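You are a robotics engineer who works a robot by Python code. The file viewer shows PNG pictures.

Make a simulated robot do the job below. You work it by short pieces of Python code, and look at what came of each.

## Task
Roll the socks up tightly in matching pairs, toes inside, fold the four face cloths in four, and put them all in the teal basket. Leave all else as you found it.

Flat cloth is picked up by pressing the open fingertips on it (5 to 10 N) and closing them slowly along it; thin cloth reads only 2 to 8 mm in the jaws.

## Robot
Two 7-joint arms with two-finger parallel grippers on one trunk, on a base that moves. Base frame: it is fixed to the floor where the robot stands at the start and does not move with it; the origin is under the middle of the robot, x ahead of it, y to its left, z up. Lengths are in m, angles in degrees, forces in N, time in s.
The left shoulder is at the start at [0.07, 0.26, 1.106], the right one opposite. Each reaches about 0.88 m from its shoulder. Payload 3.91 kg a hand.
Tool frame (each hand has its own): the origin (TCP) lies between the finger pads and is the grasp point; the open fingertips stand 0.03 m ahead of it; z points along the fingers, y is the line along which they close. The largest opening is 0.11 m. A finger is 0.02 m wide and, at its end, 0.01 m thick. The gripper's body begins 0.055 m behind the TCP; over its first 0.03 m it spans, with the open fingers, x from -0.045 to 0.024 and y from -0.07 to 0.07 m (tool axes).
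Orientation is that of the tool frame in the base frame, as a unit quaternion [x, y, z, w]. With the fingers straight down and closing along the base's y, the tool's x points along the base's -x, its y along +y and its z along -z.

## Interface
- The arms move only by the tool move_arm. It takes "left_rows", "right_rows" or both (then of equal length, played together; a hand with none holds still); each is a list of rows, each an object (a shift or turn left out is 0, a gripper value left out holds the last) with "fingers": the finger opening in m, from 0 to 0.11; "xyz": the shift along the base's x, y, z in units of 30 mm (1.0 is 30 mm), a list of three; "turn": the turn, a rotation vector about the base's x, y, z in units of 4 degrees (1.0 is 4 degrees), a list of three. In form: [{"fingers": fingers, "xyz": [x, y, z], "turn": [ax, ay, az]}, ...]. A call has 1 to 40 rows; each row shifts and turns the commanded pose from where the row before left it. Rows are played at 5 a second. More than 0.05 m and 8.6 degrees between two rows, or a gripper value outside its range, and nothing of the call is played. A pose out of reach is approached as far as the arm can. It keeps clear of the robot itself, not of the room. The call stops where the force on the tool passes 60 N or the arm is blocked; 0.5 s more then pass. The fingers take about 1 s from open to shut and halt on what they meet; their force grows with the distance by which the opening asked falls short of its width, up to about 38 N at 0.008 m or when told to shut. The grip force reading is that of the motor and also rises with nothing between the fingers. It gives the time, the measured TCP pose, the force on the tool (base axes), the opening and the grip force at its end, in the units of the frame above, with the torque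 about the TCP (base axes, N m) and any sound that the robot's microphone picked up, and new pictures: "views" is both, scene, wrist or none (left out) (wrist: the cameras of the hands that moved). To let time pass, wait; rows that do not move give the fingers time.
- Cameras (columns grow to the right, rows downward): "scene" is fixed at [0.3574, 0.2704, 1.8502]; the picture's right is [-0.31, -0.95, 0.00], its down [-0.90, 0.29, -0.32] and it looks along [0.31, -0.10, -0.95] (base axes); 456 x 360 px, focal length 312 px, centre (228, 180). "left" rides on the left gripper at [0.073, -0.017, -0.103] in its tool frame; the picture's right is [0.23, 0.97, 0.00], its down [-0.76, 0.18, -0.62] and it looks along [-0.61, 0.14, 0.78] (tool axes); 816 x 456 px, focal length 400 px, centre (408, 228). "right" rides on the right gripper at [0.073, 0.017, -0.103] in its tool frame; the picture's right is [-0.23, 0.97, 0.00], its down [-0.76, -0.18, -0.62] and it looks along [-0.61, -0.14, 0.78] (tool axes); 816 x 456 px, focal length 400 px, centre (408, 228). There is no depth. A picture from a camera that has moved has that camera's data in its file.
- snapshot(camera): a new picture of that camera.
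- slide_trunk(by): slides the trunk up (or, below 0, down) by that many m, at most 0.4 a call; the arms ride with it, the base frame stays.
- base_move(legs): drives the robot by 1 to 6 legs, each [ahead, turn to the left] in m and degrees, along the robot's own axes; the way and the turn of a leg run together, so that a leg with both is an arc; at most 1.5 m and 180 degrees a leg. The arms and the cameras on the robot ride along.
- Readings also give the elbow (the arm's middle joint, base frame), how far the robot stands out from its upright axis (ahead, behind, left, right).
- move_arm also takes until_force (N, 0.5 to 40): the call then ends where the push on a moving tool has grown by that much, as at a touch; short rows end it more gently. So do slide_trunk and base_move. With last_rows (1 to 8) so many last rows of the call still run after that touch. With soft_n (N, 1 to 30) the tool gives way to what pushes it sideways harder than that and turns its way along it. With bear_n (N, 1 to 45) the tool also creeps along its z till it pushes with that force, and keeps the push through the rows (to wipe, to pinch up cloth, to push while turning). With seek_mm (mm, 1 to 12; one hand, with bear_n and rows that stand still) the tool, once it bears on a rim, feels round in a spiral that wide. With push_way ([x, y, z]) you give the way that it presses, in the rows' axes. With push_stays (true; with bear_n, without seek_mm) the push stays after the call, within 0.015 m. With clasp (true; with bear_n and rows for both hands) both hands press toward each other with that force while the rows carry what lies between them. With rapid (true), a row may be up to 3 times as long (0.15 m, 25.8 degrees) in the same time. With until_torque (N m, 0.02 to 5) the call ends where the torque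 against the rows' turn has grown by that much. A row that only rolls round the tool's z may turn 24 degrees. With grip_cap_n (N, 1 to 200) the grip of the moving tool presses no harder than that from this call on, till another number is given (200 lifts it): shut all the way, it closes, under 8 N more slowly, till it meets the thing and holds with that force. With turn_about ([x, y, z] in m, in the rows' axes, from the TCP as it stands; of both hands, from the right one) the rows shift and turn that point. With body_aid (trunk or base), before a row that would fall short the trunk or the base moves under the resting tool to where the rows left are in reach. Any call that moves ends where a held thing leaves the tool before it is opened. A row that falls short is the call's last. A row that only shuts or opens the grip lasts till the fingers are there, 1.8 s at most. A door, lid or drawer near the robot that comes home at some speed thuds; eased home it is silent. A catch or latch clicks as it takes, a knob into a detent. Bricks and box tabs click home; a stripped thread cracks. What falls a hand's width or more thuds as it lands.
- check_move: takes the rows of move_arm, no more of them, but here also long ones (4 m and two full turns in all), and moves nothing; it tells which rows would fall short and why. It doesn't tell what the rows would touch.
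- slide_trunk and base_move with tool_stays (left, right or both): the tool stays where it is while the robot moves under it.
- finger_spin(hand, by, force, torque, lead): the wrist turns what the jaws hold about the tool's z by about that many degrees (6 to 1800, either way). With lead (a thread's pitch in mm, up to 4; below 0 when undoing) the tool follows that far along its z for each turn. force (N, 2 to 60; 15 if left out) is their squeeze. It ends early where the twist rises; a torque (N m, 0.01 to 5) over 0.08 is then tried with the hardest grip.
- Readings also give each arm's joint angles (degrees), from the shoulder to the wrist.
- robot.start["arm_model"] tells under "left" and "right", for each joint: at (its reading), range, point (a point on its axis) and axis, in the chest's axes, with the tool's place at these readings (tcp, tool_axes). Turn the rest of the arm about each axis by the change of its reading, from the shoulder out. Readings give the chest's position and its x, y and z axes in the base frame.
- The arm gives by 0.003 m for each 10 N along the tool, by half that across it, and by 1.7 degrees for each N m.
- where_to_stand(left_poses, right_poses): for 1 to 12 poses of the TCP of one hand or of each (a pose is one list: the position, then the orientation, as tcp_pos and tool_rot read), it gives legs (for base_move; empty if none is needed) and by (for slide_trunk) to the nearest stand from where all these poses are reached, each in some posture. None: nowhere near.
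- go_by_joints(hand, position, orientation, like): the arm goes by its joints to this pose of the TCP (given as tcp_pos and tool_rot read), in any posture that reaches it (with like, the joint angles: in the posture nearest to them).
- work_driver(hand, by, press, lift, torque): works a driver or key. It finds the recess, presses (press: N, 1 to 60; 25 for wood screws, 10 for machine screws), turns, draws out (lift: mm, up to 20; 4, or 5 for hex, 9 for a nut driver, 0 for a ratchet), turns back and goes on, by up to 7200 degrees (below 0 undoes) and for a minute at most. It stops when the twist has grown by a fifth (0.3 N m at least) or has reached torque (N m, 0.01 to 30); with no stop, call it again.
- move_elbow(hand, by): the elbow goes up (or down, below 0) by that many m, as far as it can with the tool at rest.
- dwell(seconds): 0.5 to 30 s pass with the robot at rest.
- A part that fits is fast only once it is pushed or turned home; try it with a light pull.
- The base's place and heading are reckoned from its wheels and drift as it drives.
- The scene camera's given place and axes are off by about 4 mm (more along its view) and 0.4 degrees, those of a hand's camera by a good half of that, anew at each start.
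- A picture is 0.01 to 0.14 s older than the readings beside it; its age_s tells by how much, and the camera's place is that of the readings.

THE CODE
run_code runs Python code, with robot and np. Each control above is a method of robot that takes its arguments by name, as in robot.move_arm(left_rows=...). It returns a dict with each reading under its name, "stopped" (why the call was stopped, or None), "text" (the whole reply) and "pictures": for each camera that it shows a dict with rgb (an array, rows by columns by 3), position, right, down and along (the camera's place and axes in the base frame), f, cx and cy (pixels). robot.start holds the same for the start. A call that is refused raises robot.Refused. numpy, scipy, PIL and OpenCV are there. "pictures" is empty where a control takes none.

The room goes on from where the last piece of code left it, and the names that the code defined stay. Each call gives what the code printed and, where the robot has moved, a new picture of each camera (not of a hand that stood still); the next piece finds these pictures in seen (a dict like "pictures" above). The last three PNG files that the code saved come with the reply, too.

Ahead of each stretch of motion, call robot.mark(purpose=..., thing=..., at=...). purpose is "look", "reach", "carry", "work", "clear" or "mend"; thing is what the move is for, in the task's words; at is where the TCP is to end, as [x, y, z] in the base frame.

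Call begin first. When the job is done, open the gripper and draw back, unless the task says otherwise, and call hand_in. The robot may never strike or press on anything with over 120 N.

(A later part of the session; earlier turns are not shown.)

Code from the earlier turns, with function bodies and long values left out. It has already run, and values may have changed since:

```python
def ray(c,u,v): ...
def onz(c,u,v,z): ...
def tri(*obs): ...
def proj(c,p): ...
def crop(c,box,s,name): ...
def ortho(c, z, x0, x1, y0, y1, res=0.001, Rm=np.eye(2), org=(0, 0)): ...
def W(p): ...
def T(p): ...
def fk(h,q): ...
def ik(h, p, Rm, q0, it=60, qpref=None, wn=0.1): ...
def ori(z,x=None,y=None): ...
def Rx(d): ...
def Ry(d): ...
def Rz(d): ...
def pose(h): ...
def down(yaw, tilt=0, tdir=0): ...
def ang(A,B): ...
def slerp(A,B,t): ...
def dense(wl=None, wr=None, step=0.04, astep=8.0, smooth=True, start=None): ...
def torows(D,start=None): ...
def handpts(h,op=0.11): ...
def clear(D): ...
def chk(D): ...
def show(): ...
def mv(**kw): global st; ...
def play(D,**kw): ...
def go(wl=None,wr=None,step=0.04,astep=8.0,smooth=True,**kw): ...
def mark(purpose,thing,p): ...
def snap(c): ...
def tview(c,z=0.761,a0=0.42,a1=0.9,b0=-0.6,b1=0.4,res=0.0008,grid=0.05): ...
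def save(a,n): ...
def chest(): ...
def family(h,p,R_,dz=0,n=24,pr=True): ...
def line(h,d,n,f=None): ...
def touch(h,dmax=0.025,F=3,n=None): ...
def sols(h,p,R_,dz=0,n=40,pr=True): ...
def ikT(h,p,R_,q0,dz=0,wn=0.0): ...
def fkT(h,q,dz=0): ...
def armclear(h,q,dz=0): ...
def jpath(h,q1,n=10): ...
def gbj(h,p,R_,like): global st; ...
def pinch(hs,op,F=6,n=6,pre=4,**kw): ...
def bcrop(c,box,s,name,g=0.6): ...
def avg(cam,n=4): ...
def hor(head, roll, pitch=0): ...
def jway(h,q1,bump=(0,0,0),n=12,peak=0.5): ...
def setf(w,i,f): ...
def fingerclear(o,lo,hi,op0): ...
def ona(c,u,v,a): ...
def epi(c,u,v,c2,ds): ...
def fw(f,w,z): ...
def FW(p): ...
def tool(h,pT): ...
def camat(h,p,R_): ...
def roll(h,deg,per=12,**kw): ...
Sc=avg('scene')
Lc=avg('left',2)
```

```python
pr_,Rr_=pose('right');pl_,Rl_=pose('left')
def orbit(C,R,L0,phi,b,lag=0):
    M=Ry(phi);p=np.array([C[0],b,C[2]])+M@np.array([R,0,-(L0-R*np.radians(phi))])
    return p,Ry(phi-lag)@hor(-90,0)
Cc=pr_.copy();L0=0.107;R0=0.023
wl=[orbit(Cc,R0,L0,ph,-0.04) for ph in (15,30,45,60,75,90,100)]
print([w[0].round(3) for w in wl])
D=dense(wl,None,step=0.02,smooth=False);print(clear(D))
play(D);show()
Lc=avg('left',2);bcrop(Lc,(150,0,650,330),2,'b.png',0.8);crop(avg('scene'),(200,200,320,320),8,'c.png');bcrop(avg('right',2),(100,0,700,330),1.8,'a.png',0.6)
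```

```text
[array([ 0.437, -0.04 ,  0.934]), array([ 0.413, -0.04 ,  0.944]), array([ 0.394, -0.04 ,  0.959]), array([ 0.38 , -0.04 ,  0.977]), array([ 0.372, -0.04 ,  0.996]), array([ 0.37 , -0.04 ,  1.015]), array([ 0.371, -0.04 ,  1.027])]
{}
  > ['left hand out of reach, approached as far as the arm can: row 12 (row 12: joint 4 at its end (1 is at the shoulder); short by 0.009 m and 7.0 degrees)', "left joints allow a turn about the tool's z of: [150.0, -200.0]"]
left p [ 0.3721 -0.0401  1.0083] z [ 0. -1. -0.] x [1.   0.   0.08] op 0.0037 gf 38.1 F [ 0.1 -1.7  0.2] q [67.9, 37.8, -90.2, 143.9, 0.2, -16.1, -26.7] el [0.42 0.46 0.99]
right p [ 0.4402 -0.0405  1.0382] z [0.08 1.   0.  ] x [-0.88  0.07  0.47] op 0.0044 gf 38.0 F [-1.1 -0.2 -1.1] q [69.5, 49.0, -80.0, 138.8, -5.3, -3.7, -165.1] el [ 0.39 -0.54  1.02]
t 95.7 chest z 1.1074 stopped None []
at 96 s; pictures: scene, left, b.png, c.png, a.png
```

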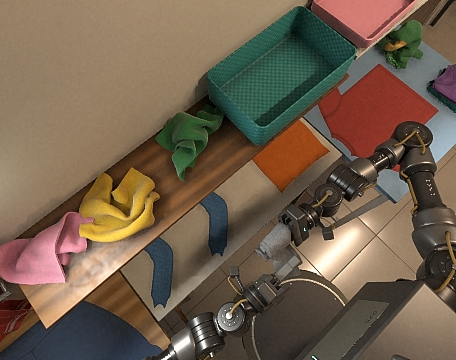

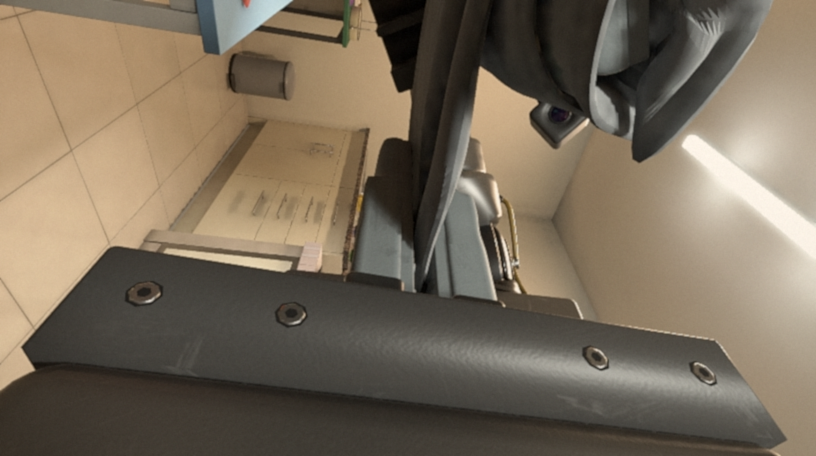

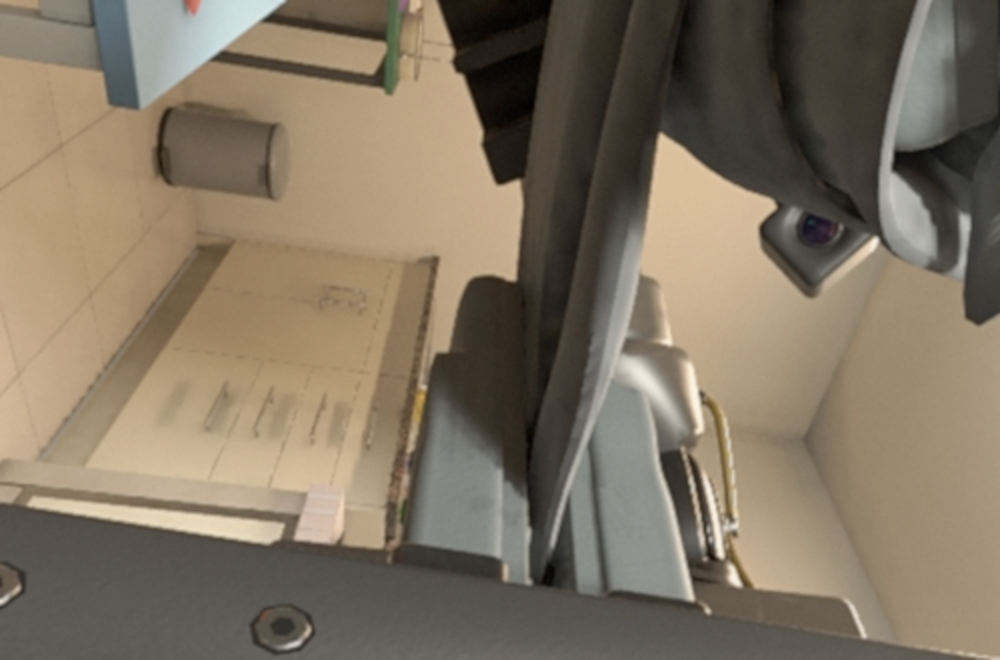

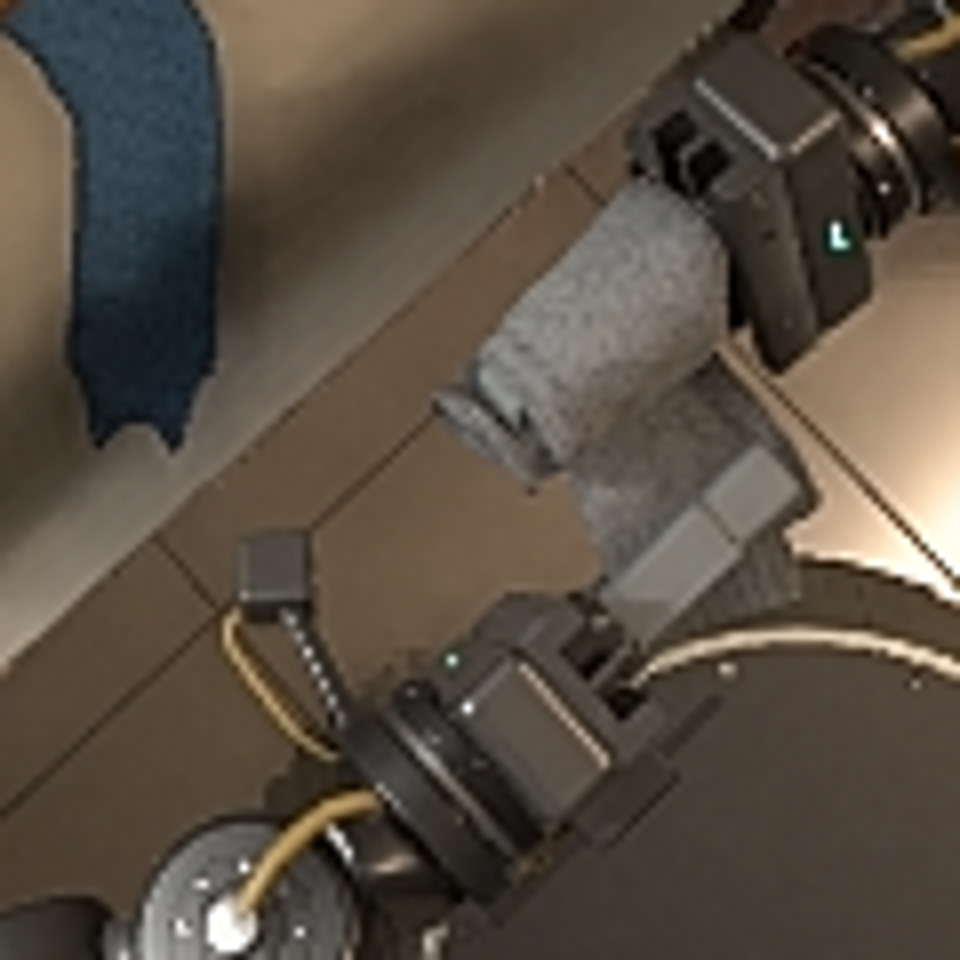

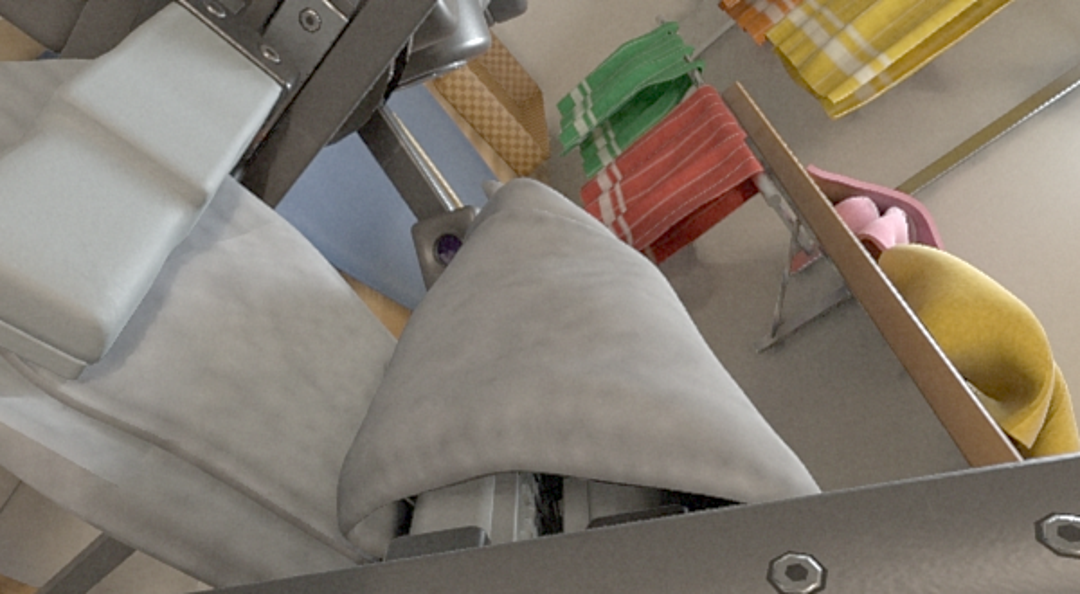

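```python
pr_,Rr_=pose('right');pl_,Rl_=pose('left')
Rr90=hor(90,-62)
print(ang(Rr90,Rr_))
wl=[];wr=[]
for t in np.linspace(0,1,13)[1:]:
    ph=85+(185-85)*t;ps=80*t;th=ph+ps
    pL=pl_+(np.array([0.47,-0.04,0.975])-pl_)*min(1,np.sin(t*np.pi/2)**0.8)
    L_=0.0703-0.0235*np.radians(ph-85)
    Cx=pL-Ry(th)@np.array([0.025,0,-L_]);Cx[1]=pr_[1]
    wl.append((pL,Ry(th)@hor(-90,0)));wr.append((Cx,Ry(ps)@slerp(Rr_,Rr90,t)))
D=dense(wl,wr,step=0.02,smooth=False);txt=robot.check_move(**torows(D))['text'];print(txt,clear(D),[w[0].round(3) for w in wr])
if 'every row' in txt:
    play(D);show()
    Lc=avg('left',2);bcrop(Lc,(200,0,816,330),1.8,'b.png',0.7);crop(avg('scene'),(200,190,320,310),8,'c.png');bcrop(avg('right',2),(100,0,700,330),1.8,'a.png',0.6)
```

```text
4.429360396044644
every row is in reach {} [array([ 0.462, -0.04 ,  1.015]), array([ 0.473, -0.04 ,  0.993]), array([ 0.48 , -0.04 ,  0.973]), array([ 0.481, -0.04 ,  0.957]), array([ 0.48 , -0.04 ,  0.944]), array([ 0.476, -0.04 ,  0.936]), array([ 0.47 , -0.04 ,  0.931]), array([ 0.464, -0.04 ,  0.929]), array([ 0.458, -0.04 ,  0.931]), array([ 0.452, -0.04 ,  0.935]), array([ 0.447, -0.04 ,  0.941]), array([ 0.443, -0.04 ,  0.948])]
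  > ["left joints allow a turn about the tool's z of: [320.0, -20.0]", "right joints allow a turn about the tool's z of: [270.0, -70.0]"]
left p [ 0.4688 -0.0409  0.9766] z [ 0. -1.  0.] x [-1.   -0.   -0.08] op 0.0037 gf 37.7 F [-4.5 -1.8  0.7] q [67.8, 37.9, -88.3, 125.2, -1.3, 2.8, 154.1] el [0.42 0.46 0.99]
right p [ 0.4443 -0.0403  0.9466] z [-0.    1.   -0.01] x [0.31 0.01 0.95] op 0.0044 gf 37.9 F [ 3.8 -0.2 -1.9] q [59.0, 47.8, -83.6, 129.4, -4.7, 8.5, -98.9] el [ 0.37 -0.53  0.97]
t 100.8 chest z 1.107 stopped None []
at 102 s; pictures: scene, right, left, b.png, c.png, a.png
```

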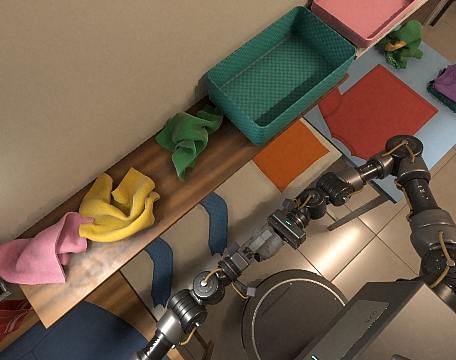

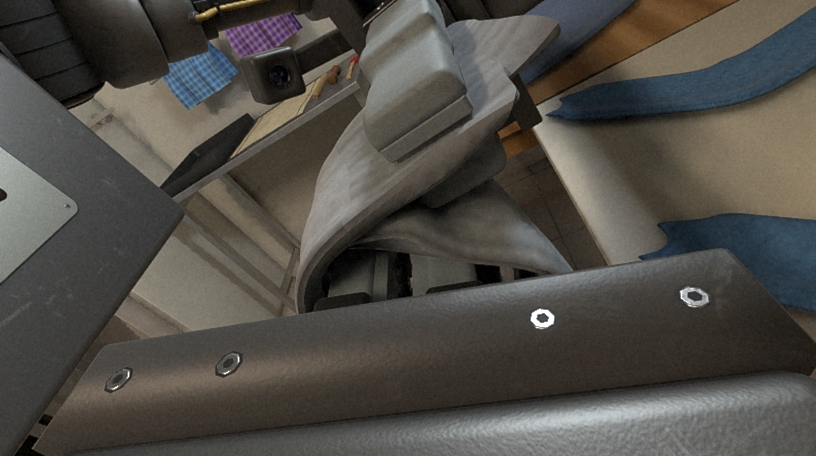

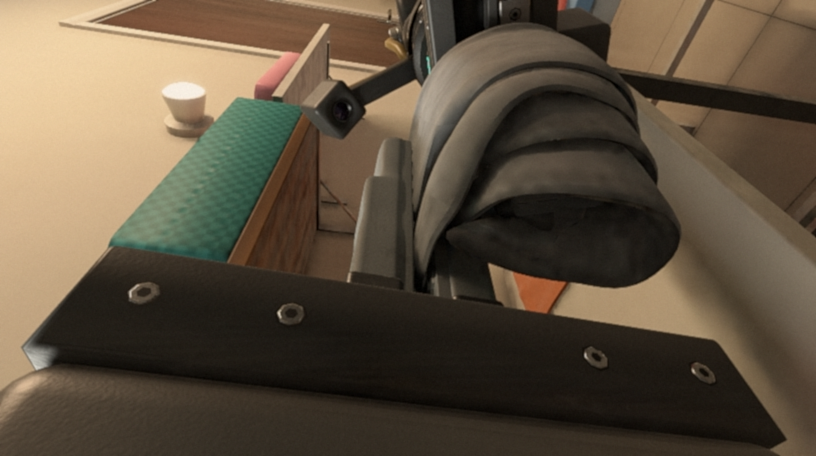

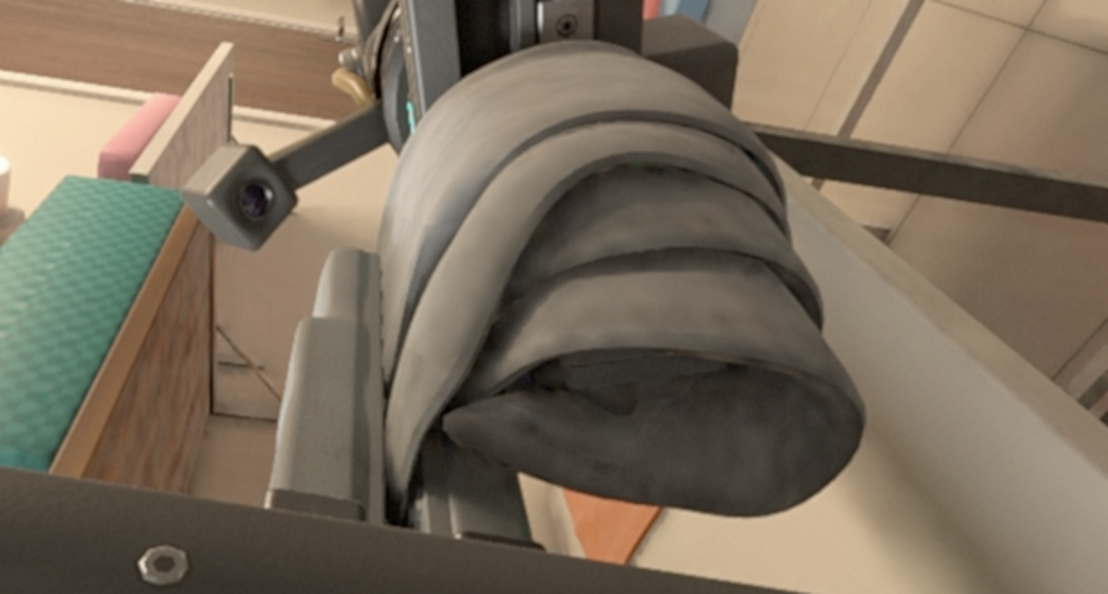

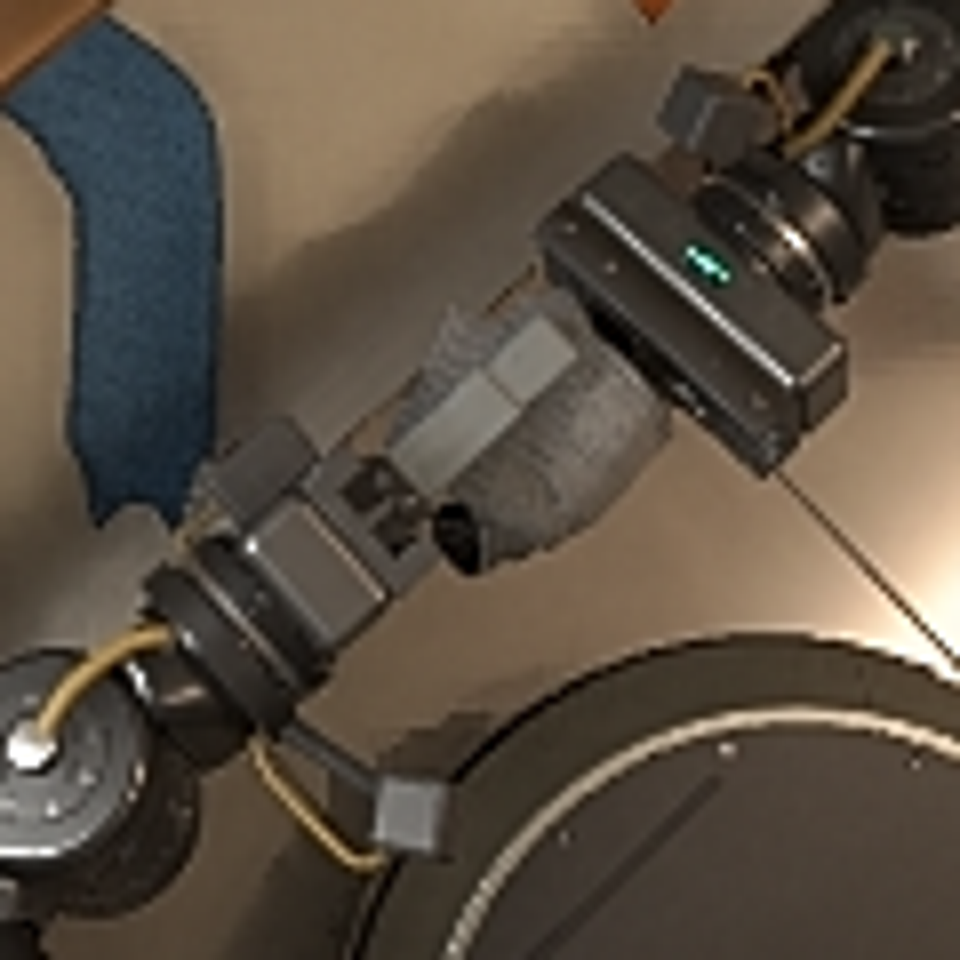

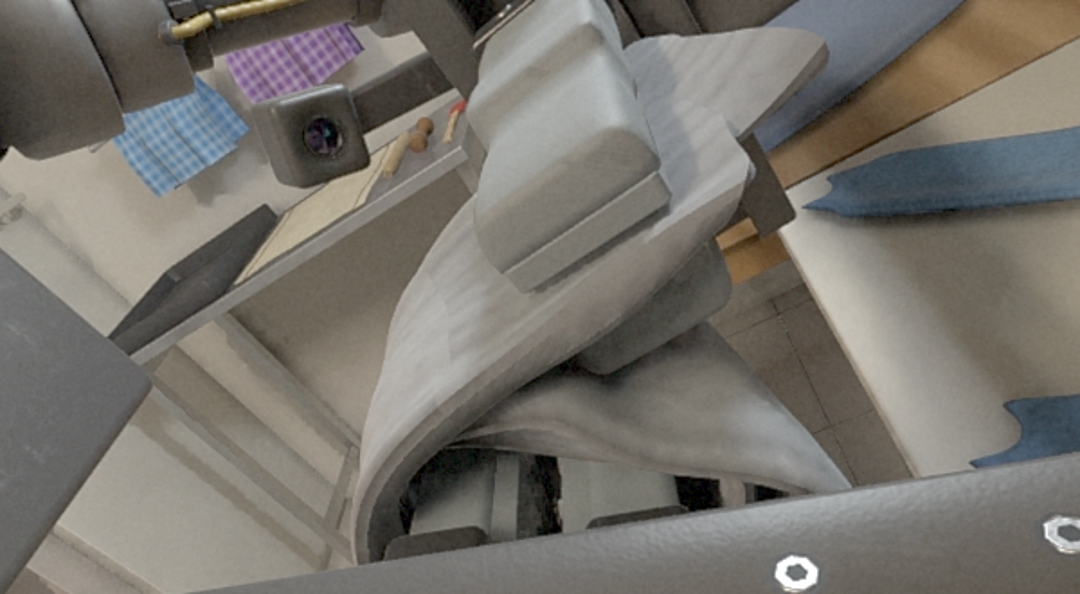

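```python
pl_,Rl_=pose('left')
go(wl=[(pl_+[-0.002,0,0.003],None,0.016),(pl_+[0.004,0,0.006],None,0.018),(pl_+[0.03,0,0.002],Ry(8)@Rl_,0.018),(pl_+[0.055,0,-0.014],Ry(12)@Rl_,0.018)],step=0.01,smooth=False);show()
Lc=avg('left',2);bcrop(Lc,(200,0,816,330),1.8,'b.png',0.7);crop(avg('scene'),(200,190,320,310),8,'c.png');bcrop(avg('right',2),(100,0,700,330),1.8,'a.png',0.6)
```

```text
> ["left joints allow a turn about the tool's z of: [350.0, -10.0]"]
left p [ 0.525  -0.0402  0.9607] z [-0. -1. -0.] x [-0.99  0.    0.12] op 0.018 gf 0.1 F [-0.7 -1.7  0.9] q [68.4, 35.9, -87.8, 113.4, -2.0, 12.5, 166.1] el [0.43 0.45 0.99]
right p [ 0.4433 -0.0403  0.9473] z [-0.  1.  0.] x [ 0.31 -0.    0.95] op 0.0044 gf 37.9 F [ 0.4 -0.2 -1.4] q [58.6, 47.8, -83.5, 129.6, -4.2, 8.4, -99.4] el [ 0.37 -0.53  0.97]
t 103.8 chest z 1.1071 stopped None []
at 105 s; pictures: scene, left, b.png, c.png, a.png
```

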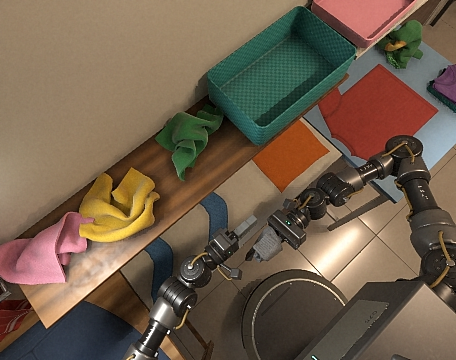

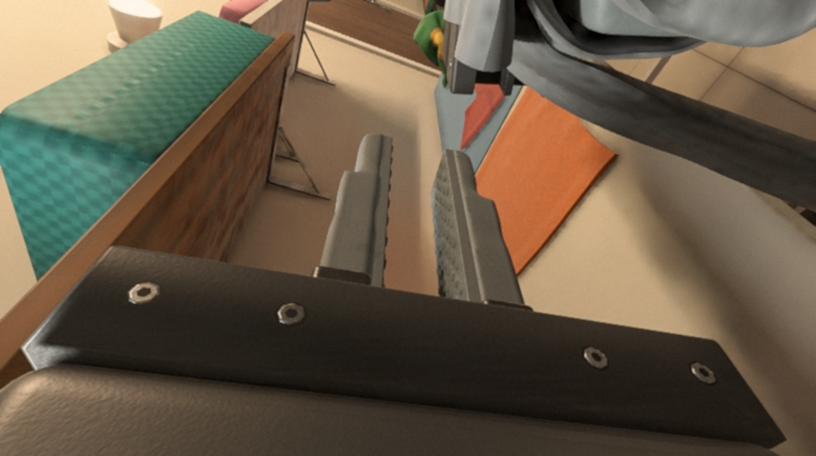

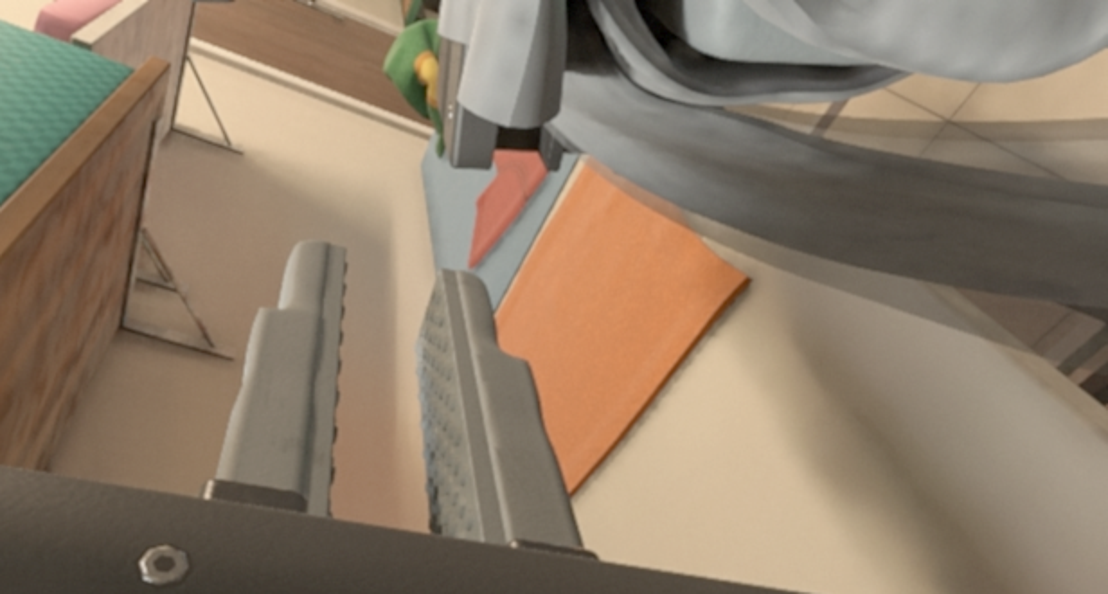

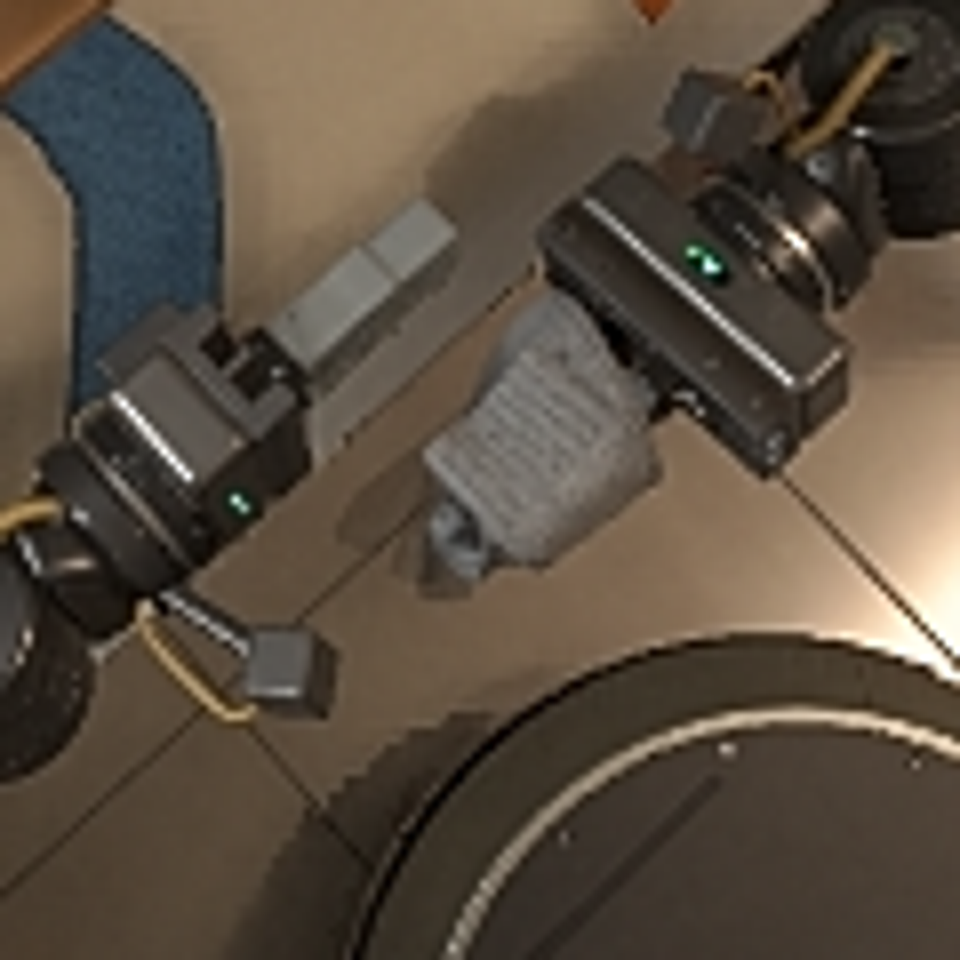

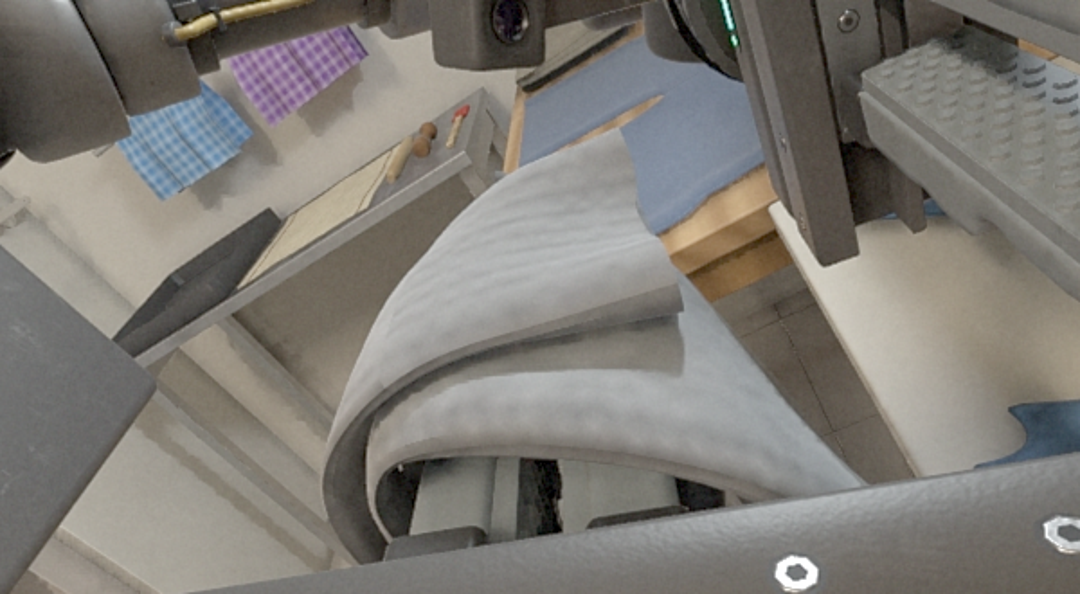

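```python
pr_,Rr_=pose('right');pl_,Rl_=pose('left')
mark('mend','gray socks, outer cuff',(0.49,0.10,0.90))
wl=[((0.525,0.05,0.955),Rl_,0.06),((0.51,0.10,0.94),Ry(235)@hor(-90,0))]
wr=[(pr_+[0.005,0,0.02],None),((0.47,-0.04,1.02),None)]
go(wl,wr,step=0.025)
p,_=pose('left');n=11
rows=[{'turn':[float(x) for x in W([0,-235/n/4,0])]} for _ in range(n)]
mv(left_rows=rows)
go(wl=[((0.49,0.10,0.90),hor(-90,0),0.08)],step=0.02);show()
Lc=avg('left',2);Sc=avg('scene');bcrop(Lc,(150,0,650,330),2,'b.png',0.8);crop(Sc,(190,180,310,300),8,'c.png')
```

```text
> ["left joints allow a turn about the tool's z of: [300.0, -50.0]", "right joints allow a turn about the tool's z of: [250.0, -80.0]"]
  > ["left joints allow a turn about the tool's z of: [60.0, -280.0]"]
  > ["left joints allow a turn about the tool's z of: [60.0, -290.0]"]
left p [0.4894 0.1    0.8997] z [ 0.   -1.    0.01] x [0.   0.01 1.  ] op 0.0799 gf 0.1 F [-0.6 -1.6  0.9] q [73.5, 54.4, -111.2, 116.6, 14.3, 29.1, -117.0] el [0.36 0.54 1.03]
right p [ 0.4696 -0.0398  1.0203] z [0. 1. 0.] x [ 0.31 -0.    0.95] op 0.0044 gf 37.8 F [ 0.6 -0.1 -1.4] q [67.5, 47.4, -78.1, 129.8, -8.0, 8.1, -86.9] el [ 0.39 -0.53  1.01]
t 111.5 chest z 1.1072 stopped None []
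at 112 s; pictures: scene, right, left, b.png, c.png
```

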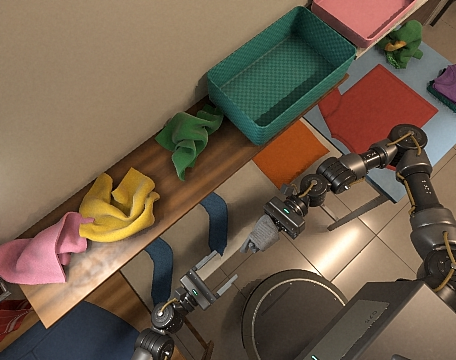

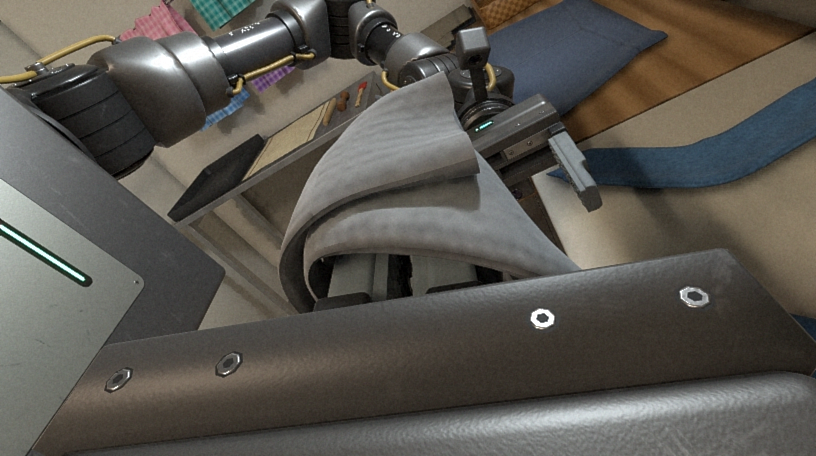

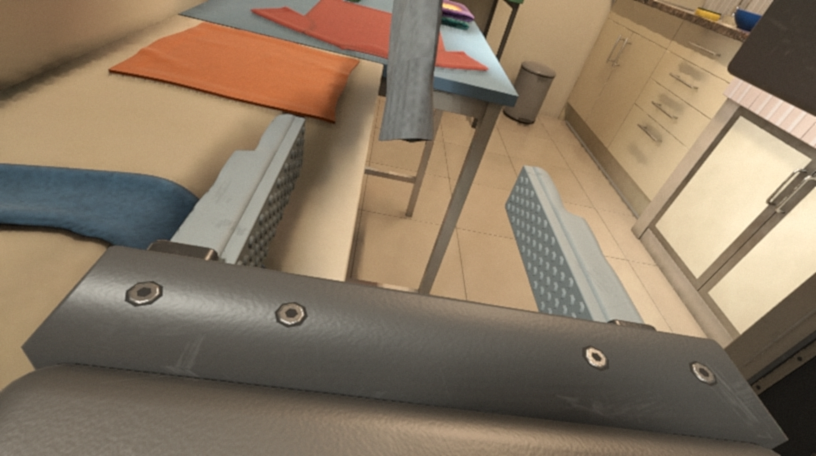

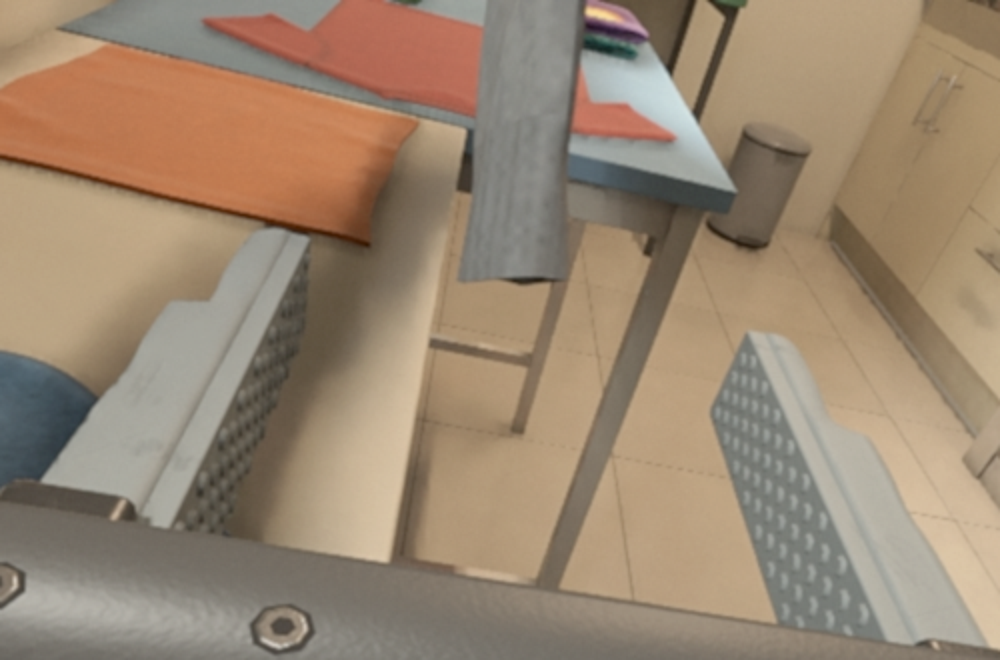

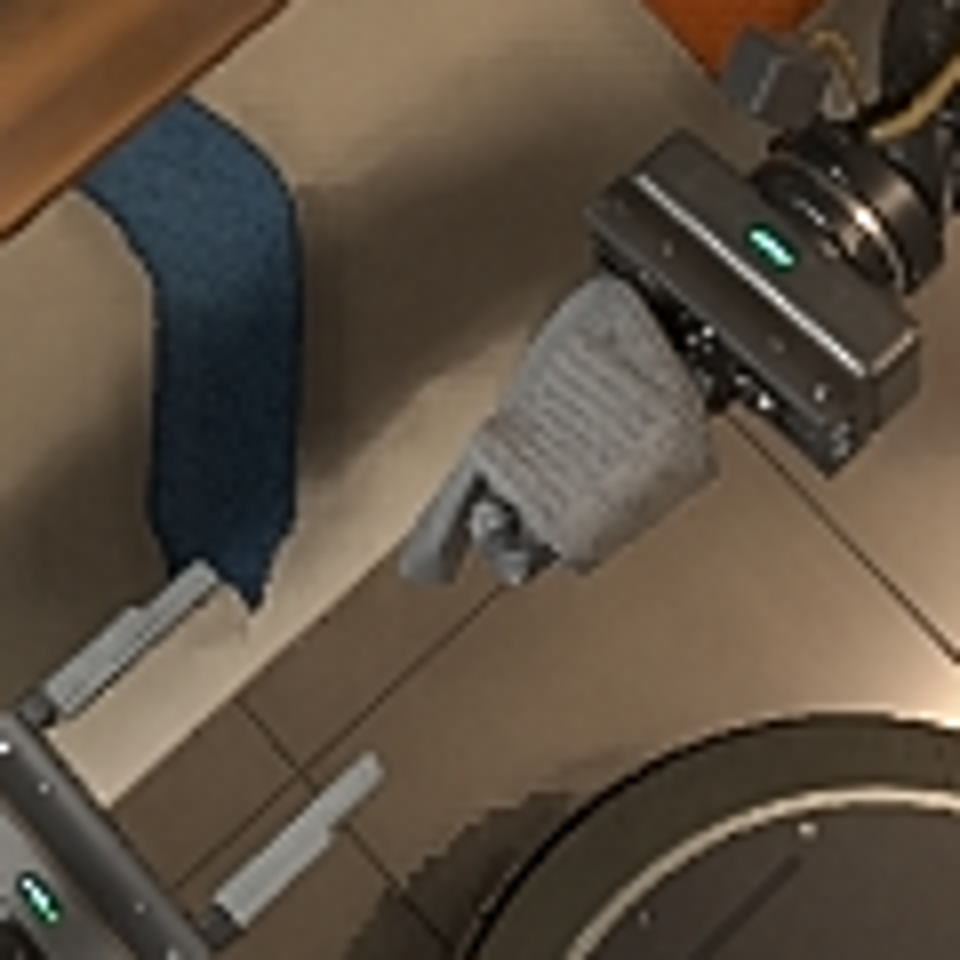

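```python
p,e=tri((Lc,405,139),(Sc,243.2,252));pc=T(p);print(pc,e)
g=np.array([pc[0]+0.002,-0.016,pc[2]+0.012]);print(g)
if 0.86<g[2]<0.93 and e[0]<0.005:
    mark('mend','gray socks, outer cuff',g)
    go(wl=[((g[0],0.06,g[2]),hor(-90,0),0.06),(g,None)],step=0.022)
    Lc=avg('left',2);bcrop(Lc,(150,0,650,330),2,'a.png',0.8)
    mv(left_rows=[{'fingers':0.035},{'fingers':0.015},{'fingers':0.0}]);show()
    r=mv(left_rows=line('left',(0.003,-0.022,-0.004),3)+line('left',(0,-0.002,-0.024),6),until_force=1.5);show()
    Lc=avg('left',2);bcrop(Lc,(150,0,650,330),2,'b.png',0.8);crop(avg('scene'),(190,180,310,300),8,'c.png')
```

```text
[0.4827 0.0054 0.8794] [0.0032, 0.0032]
[ 0.4847 -0.016   0.8914]
  > ["left joints allow a turn about the tool's z of: [60.0, -290.0]"]
  > ["left joints allow a turn about the tool's z of: [60.0, -290.0]"]
left p [ 0.4853 -0.0161  0.8912] z [-0.01 -1.   -0.01] x [ 0.   -0.01  1.  ] op 0.0027 gf 38.2 F [-1.3 -1.8  0.4] q [71.2, 38.1, -109.2, 115.4, 14.9, 14.0, -117.3] el [0.42 0.46 0.99]
right p [ 0.4696 -0.0399  1.0202] z [-0.  1.  0.] x [ 0.31 -0.    0.95] op 0.0044 gf 38.6 F [ 0.7  0.  -1.4] q [67.6, 47.4, -78.0, 129.8, -8.0, 8.1, -86.8] el [ 0.39 -0.53  1.01]
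t 115.4 chest z 1.1065 stopped None []
  > ["left joints allow a turn about the tool's z of: [60.0, -300.0]", "stopped in row 8 (left hand): the force on the tool changed by as much as was asked; the commanded pose now lies on the row's line, as far along as the tool got"]
left p [ 0.4878 -0.0388  0.8773] z [-0.01 -1.   -0.01] x [ 0.   -0.01  1.  ] op 0.0027 gf 38.3 F [-0.8 -1.6  1.2] q [70.0, 34.1, -110.1, 112.4, 16.4, 13.1, -117.8] el [0.43 0.44 0.98]
right p [ 0.4696 -0.0401  1.0201] z [-0.  1.  0.] x [ 0.31 -0.    0.95] op 0.0044 gf 38.2 F [ 0.3 -0.3 -2.1] q [67.6, 47.4, -78.0, 129.8, -8.0, 8.1, -86.8] el [ 0.39 -0.53  1.01]
t 117.7 chest z 1.1069 stopped stopped in row 8 (left hand): the force on the tool changed by as much as was asked; the commanded pose now lies on the row's line, as far along as the tool got []
at 118 s; pictures: scene, left, a.png, b.png, c.png
```

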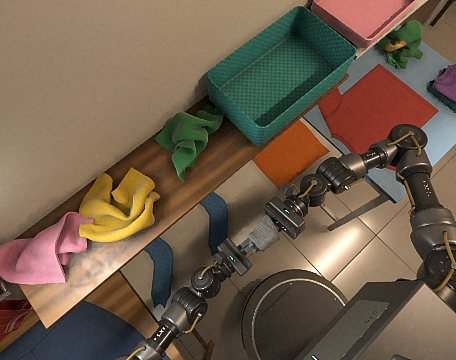

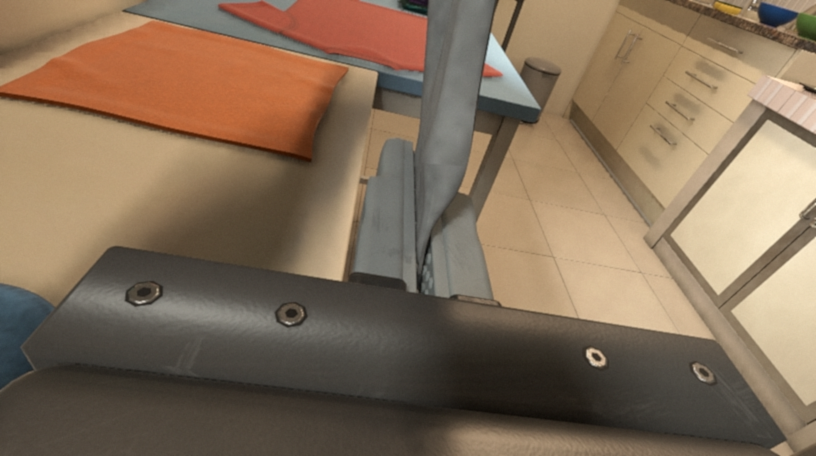

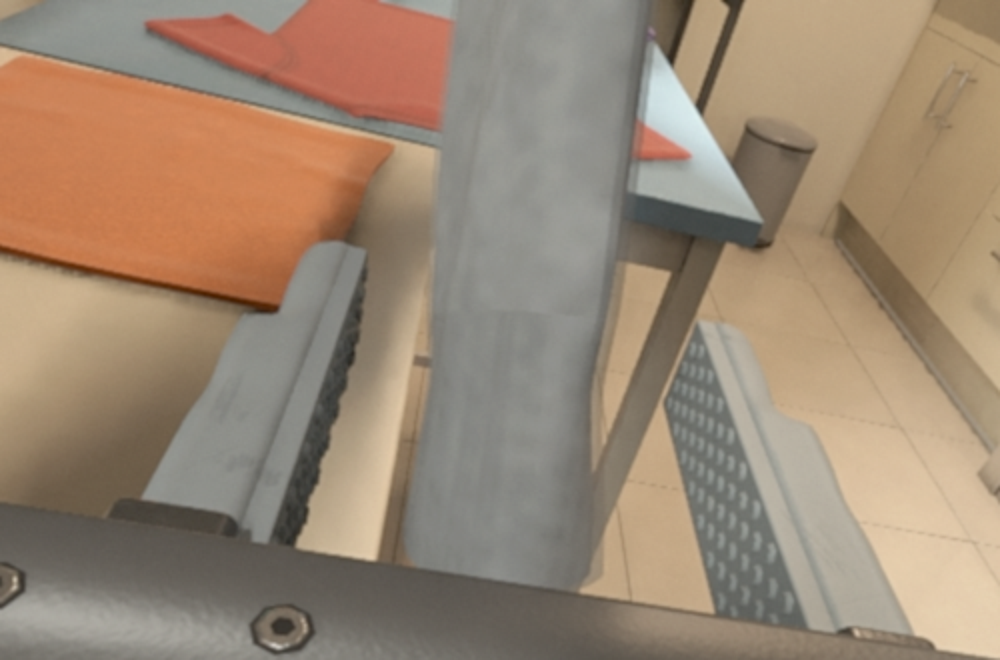

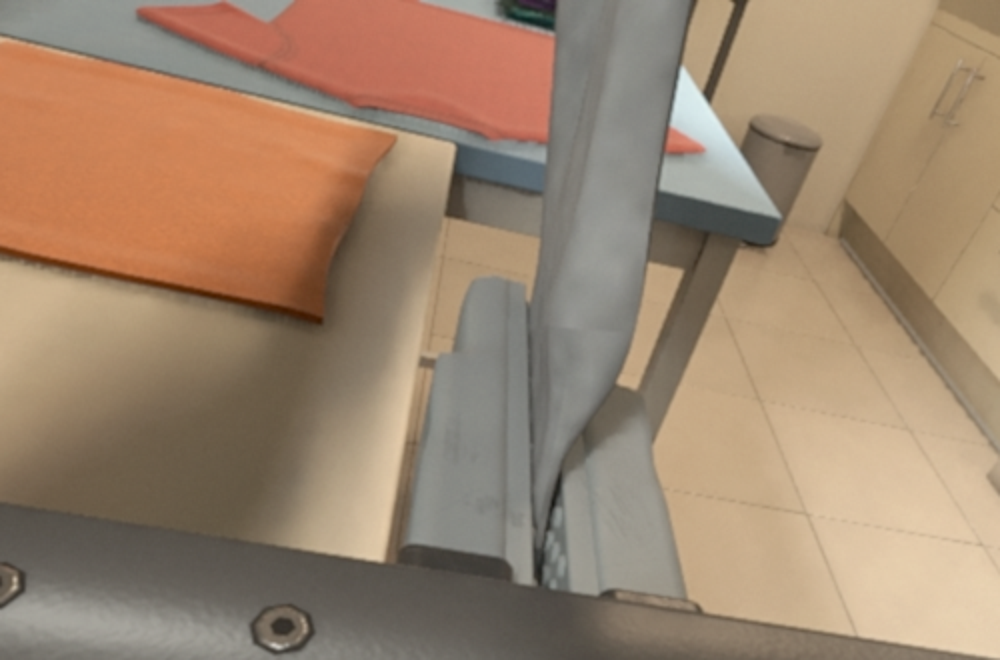

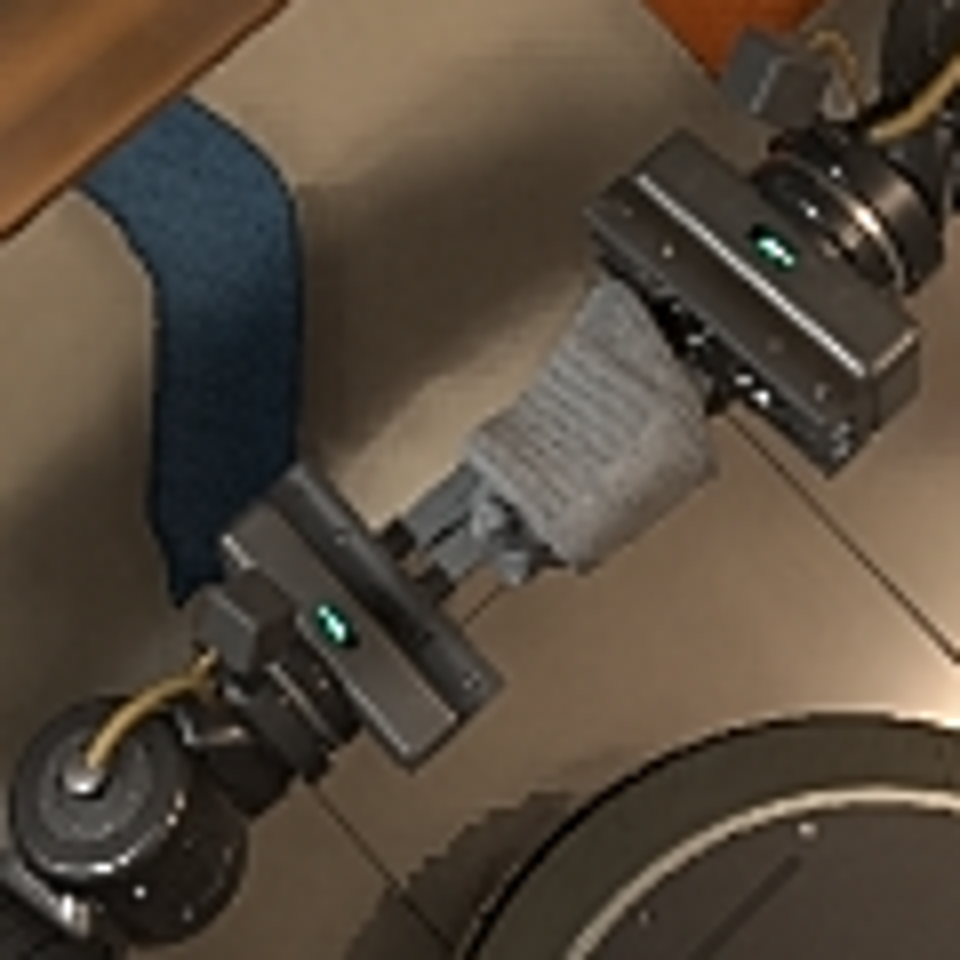

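```python
def wind(L0,R0,phi1,psi1,Cpath,lag1,n=24,b=-0.04,psi0=0.6):
    pr_,Rr_=pose('right');pl_,Rl_=pose('left');wl=[];wr=[]
    ts=np.linspace(0,1,len(Cpath)+1);Cp=np.array([pr_]+[np.array([c[0],pr_[1],c[1]]) for c in Cpath])
    from scipy.interpolate import CubicSpline
    cs=CubicSpline(ts,Cp,bc_type='natural');off=pl_-(pr_+np.array([R0,0,-L0]));off[1]=pl_[1]-b
    for t in np.linspace(0,1,n+1)[1:]:
        th=(phi1+psi1)*t;u=np.clip((t-psi0)/(1-psi0),0,1);ps=psi1*(u*u*(2-u)*0.5+0.5*u*u);ph=th-ps
        lag=lag1*np.clip((t-0.55)/0.45,0,1)
        C=cs(t);p=C+Ry(th)@np.array([R0,0,-(L0-R0*np.radians(ph))]);p[1]=b;p=p+off*max(0,1-4*t)
        wl.append((p,Ry(th-lag)@hor(-90,0)));wr.append((C,Ry(ps)@Rr_))
    return wl,wr
wl,wr=wind(0.143,0.0243,265,85,[(0.52,0.985),(0.49,0.925),(0.465,0.905),(0.455,0.915)],62)
D=dense(wl,wr,step=0.02,smooth=False);txt=robot.check_move(**torows(D))['text'];print(len(D['left']),txt,clear(D),[w[0].round(3) for w in wl[::3]])
if 'every row' in txt:
    mark('work','gray socks, roll up',wl[-1][0])
    play(D);show()
    Lc=avg('left',2);bcrop(Lc,(200,0,816,330),1.8,'b.png',0.7);crop(avg('scene'),(200,190,320,310),8,'c.png');bcrop(avg('right',2),(100,0,700,330),1.8,'a.png',0.6)
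```

```text
39 every row is in reach {} [array([ 0.465, -0.039,  0.877]), array([ 0.421, -0.04 ,  0.917]), array([ 0.417, -0.04 ,  0.973]), array([ 0.438, -0.04 ,  0.997]), array([ 0.47 , -0.04 ,  0.984]), array([ 0.493, -0.04 ,  0.953]), array([ 0.501, -0.04 ,  0.925]), array([ 0.497, -0.04 ,  0.901])]
  > ["left joints allow a turn about the tool's z of: [350.0, 0.0]", "right joints allow a turn about the tool's z of: [190.0, -150.0]"]
left p [ 0.4866 -0.0398  0.8931] z [ 0.   -1.    0.01] x [-0.95  0.    0.31] op 0.0027 gf 37.7 F [ 1.8 -2.   9.8] q [63.0, 36.0, -96.6, 114.5, 5.8, 11.8, 168.5] el [0.42 0.45 0.96]
right p [ 0.4536 -0.0398  0.9128] z [0. 1. 0.] x [ 0.97 -0.   -0.23] op 0.0041 gf 38.6 F [ -2.6   0.  -10.7] q [52.5, 46.3, -80.2, 124.5, -6.8, 12.2, -18.3] el [ 0.36 -0.52  0.94]
t 125.9 chest z 1.1067 stopped None []
at 127 s; pictures: scene, right, left, b.png, c.png, a.png
```

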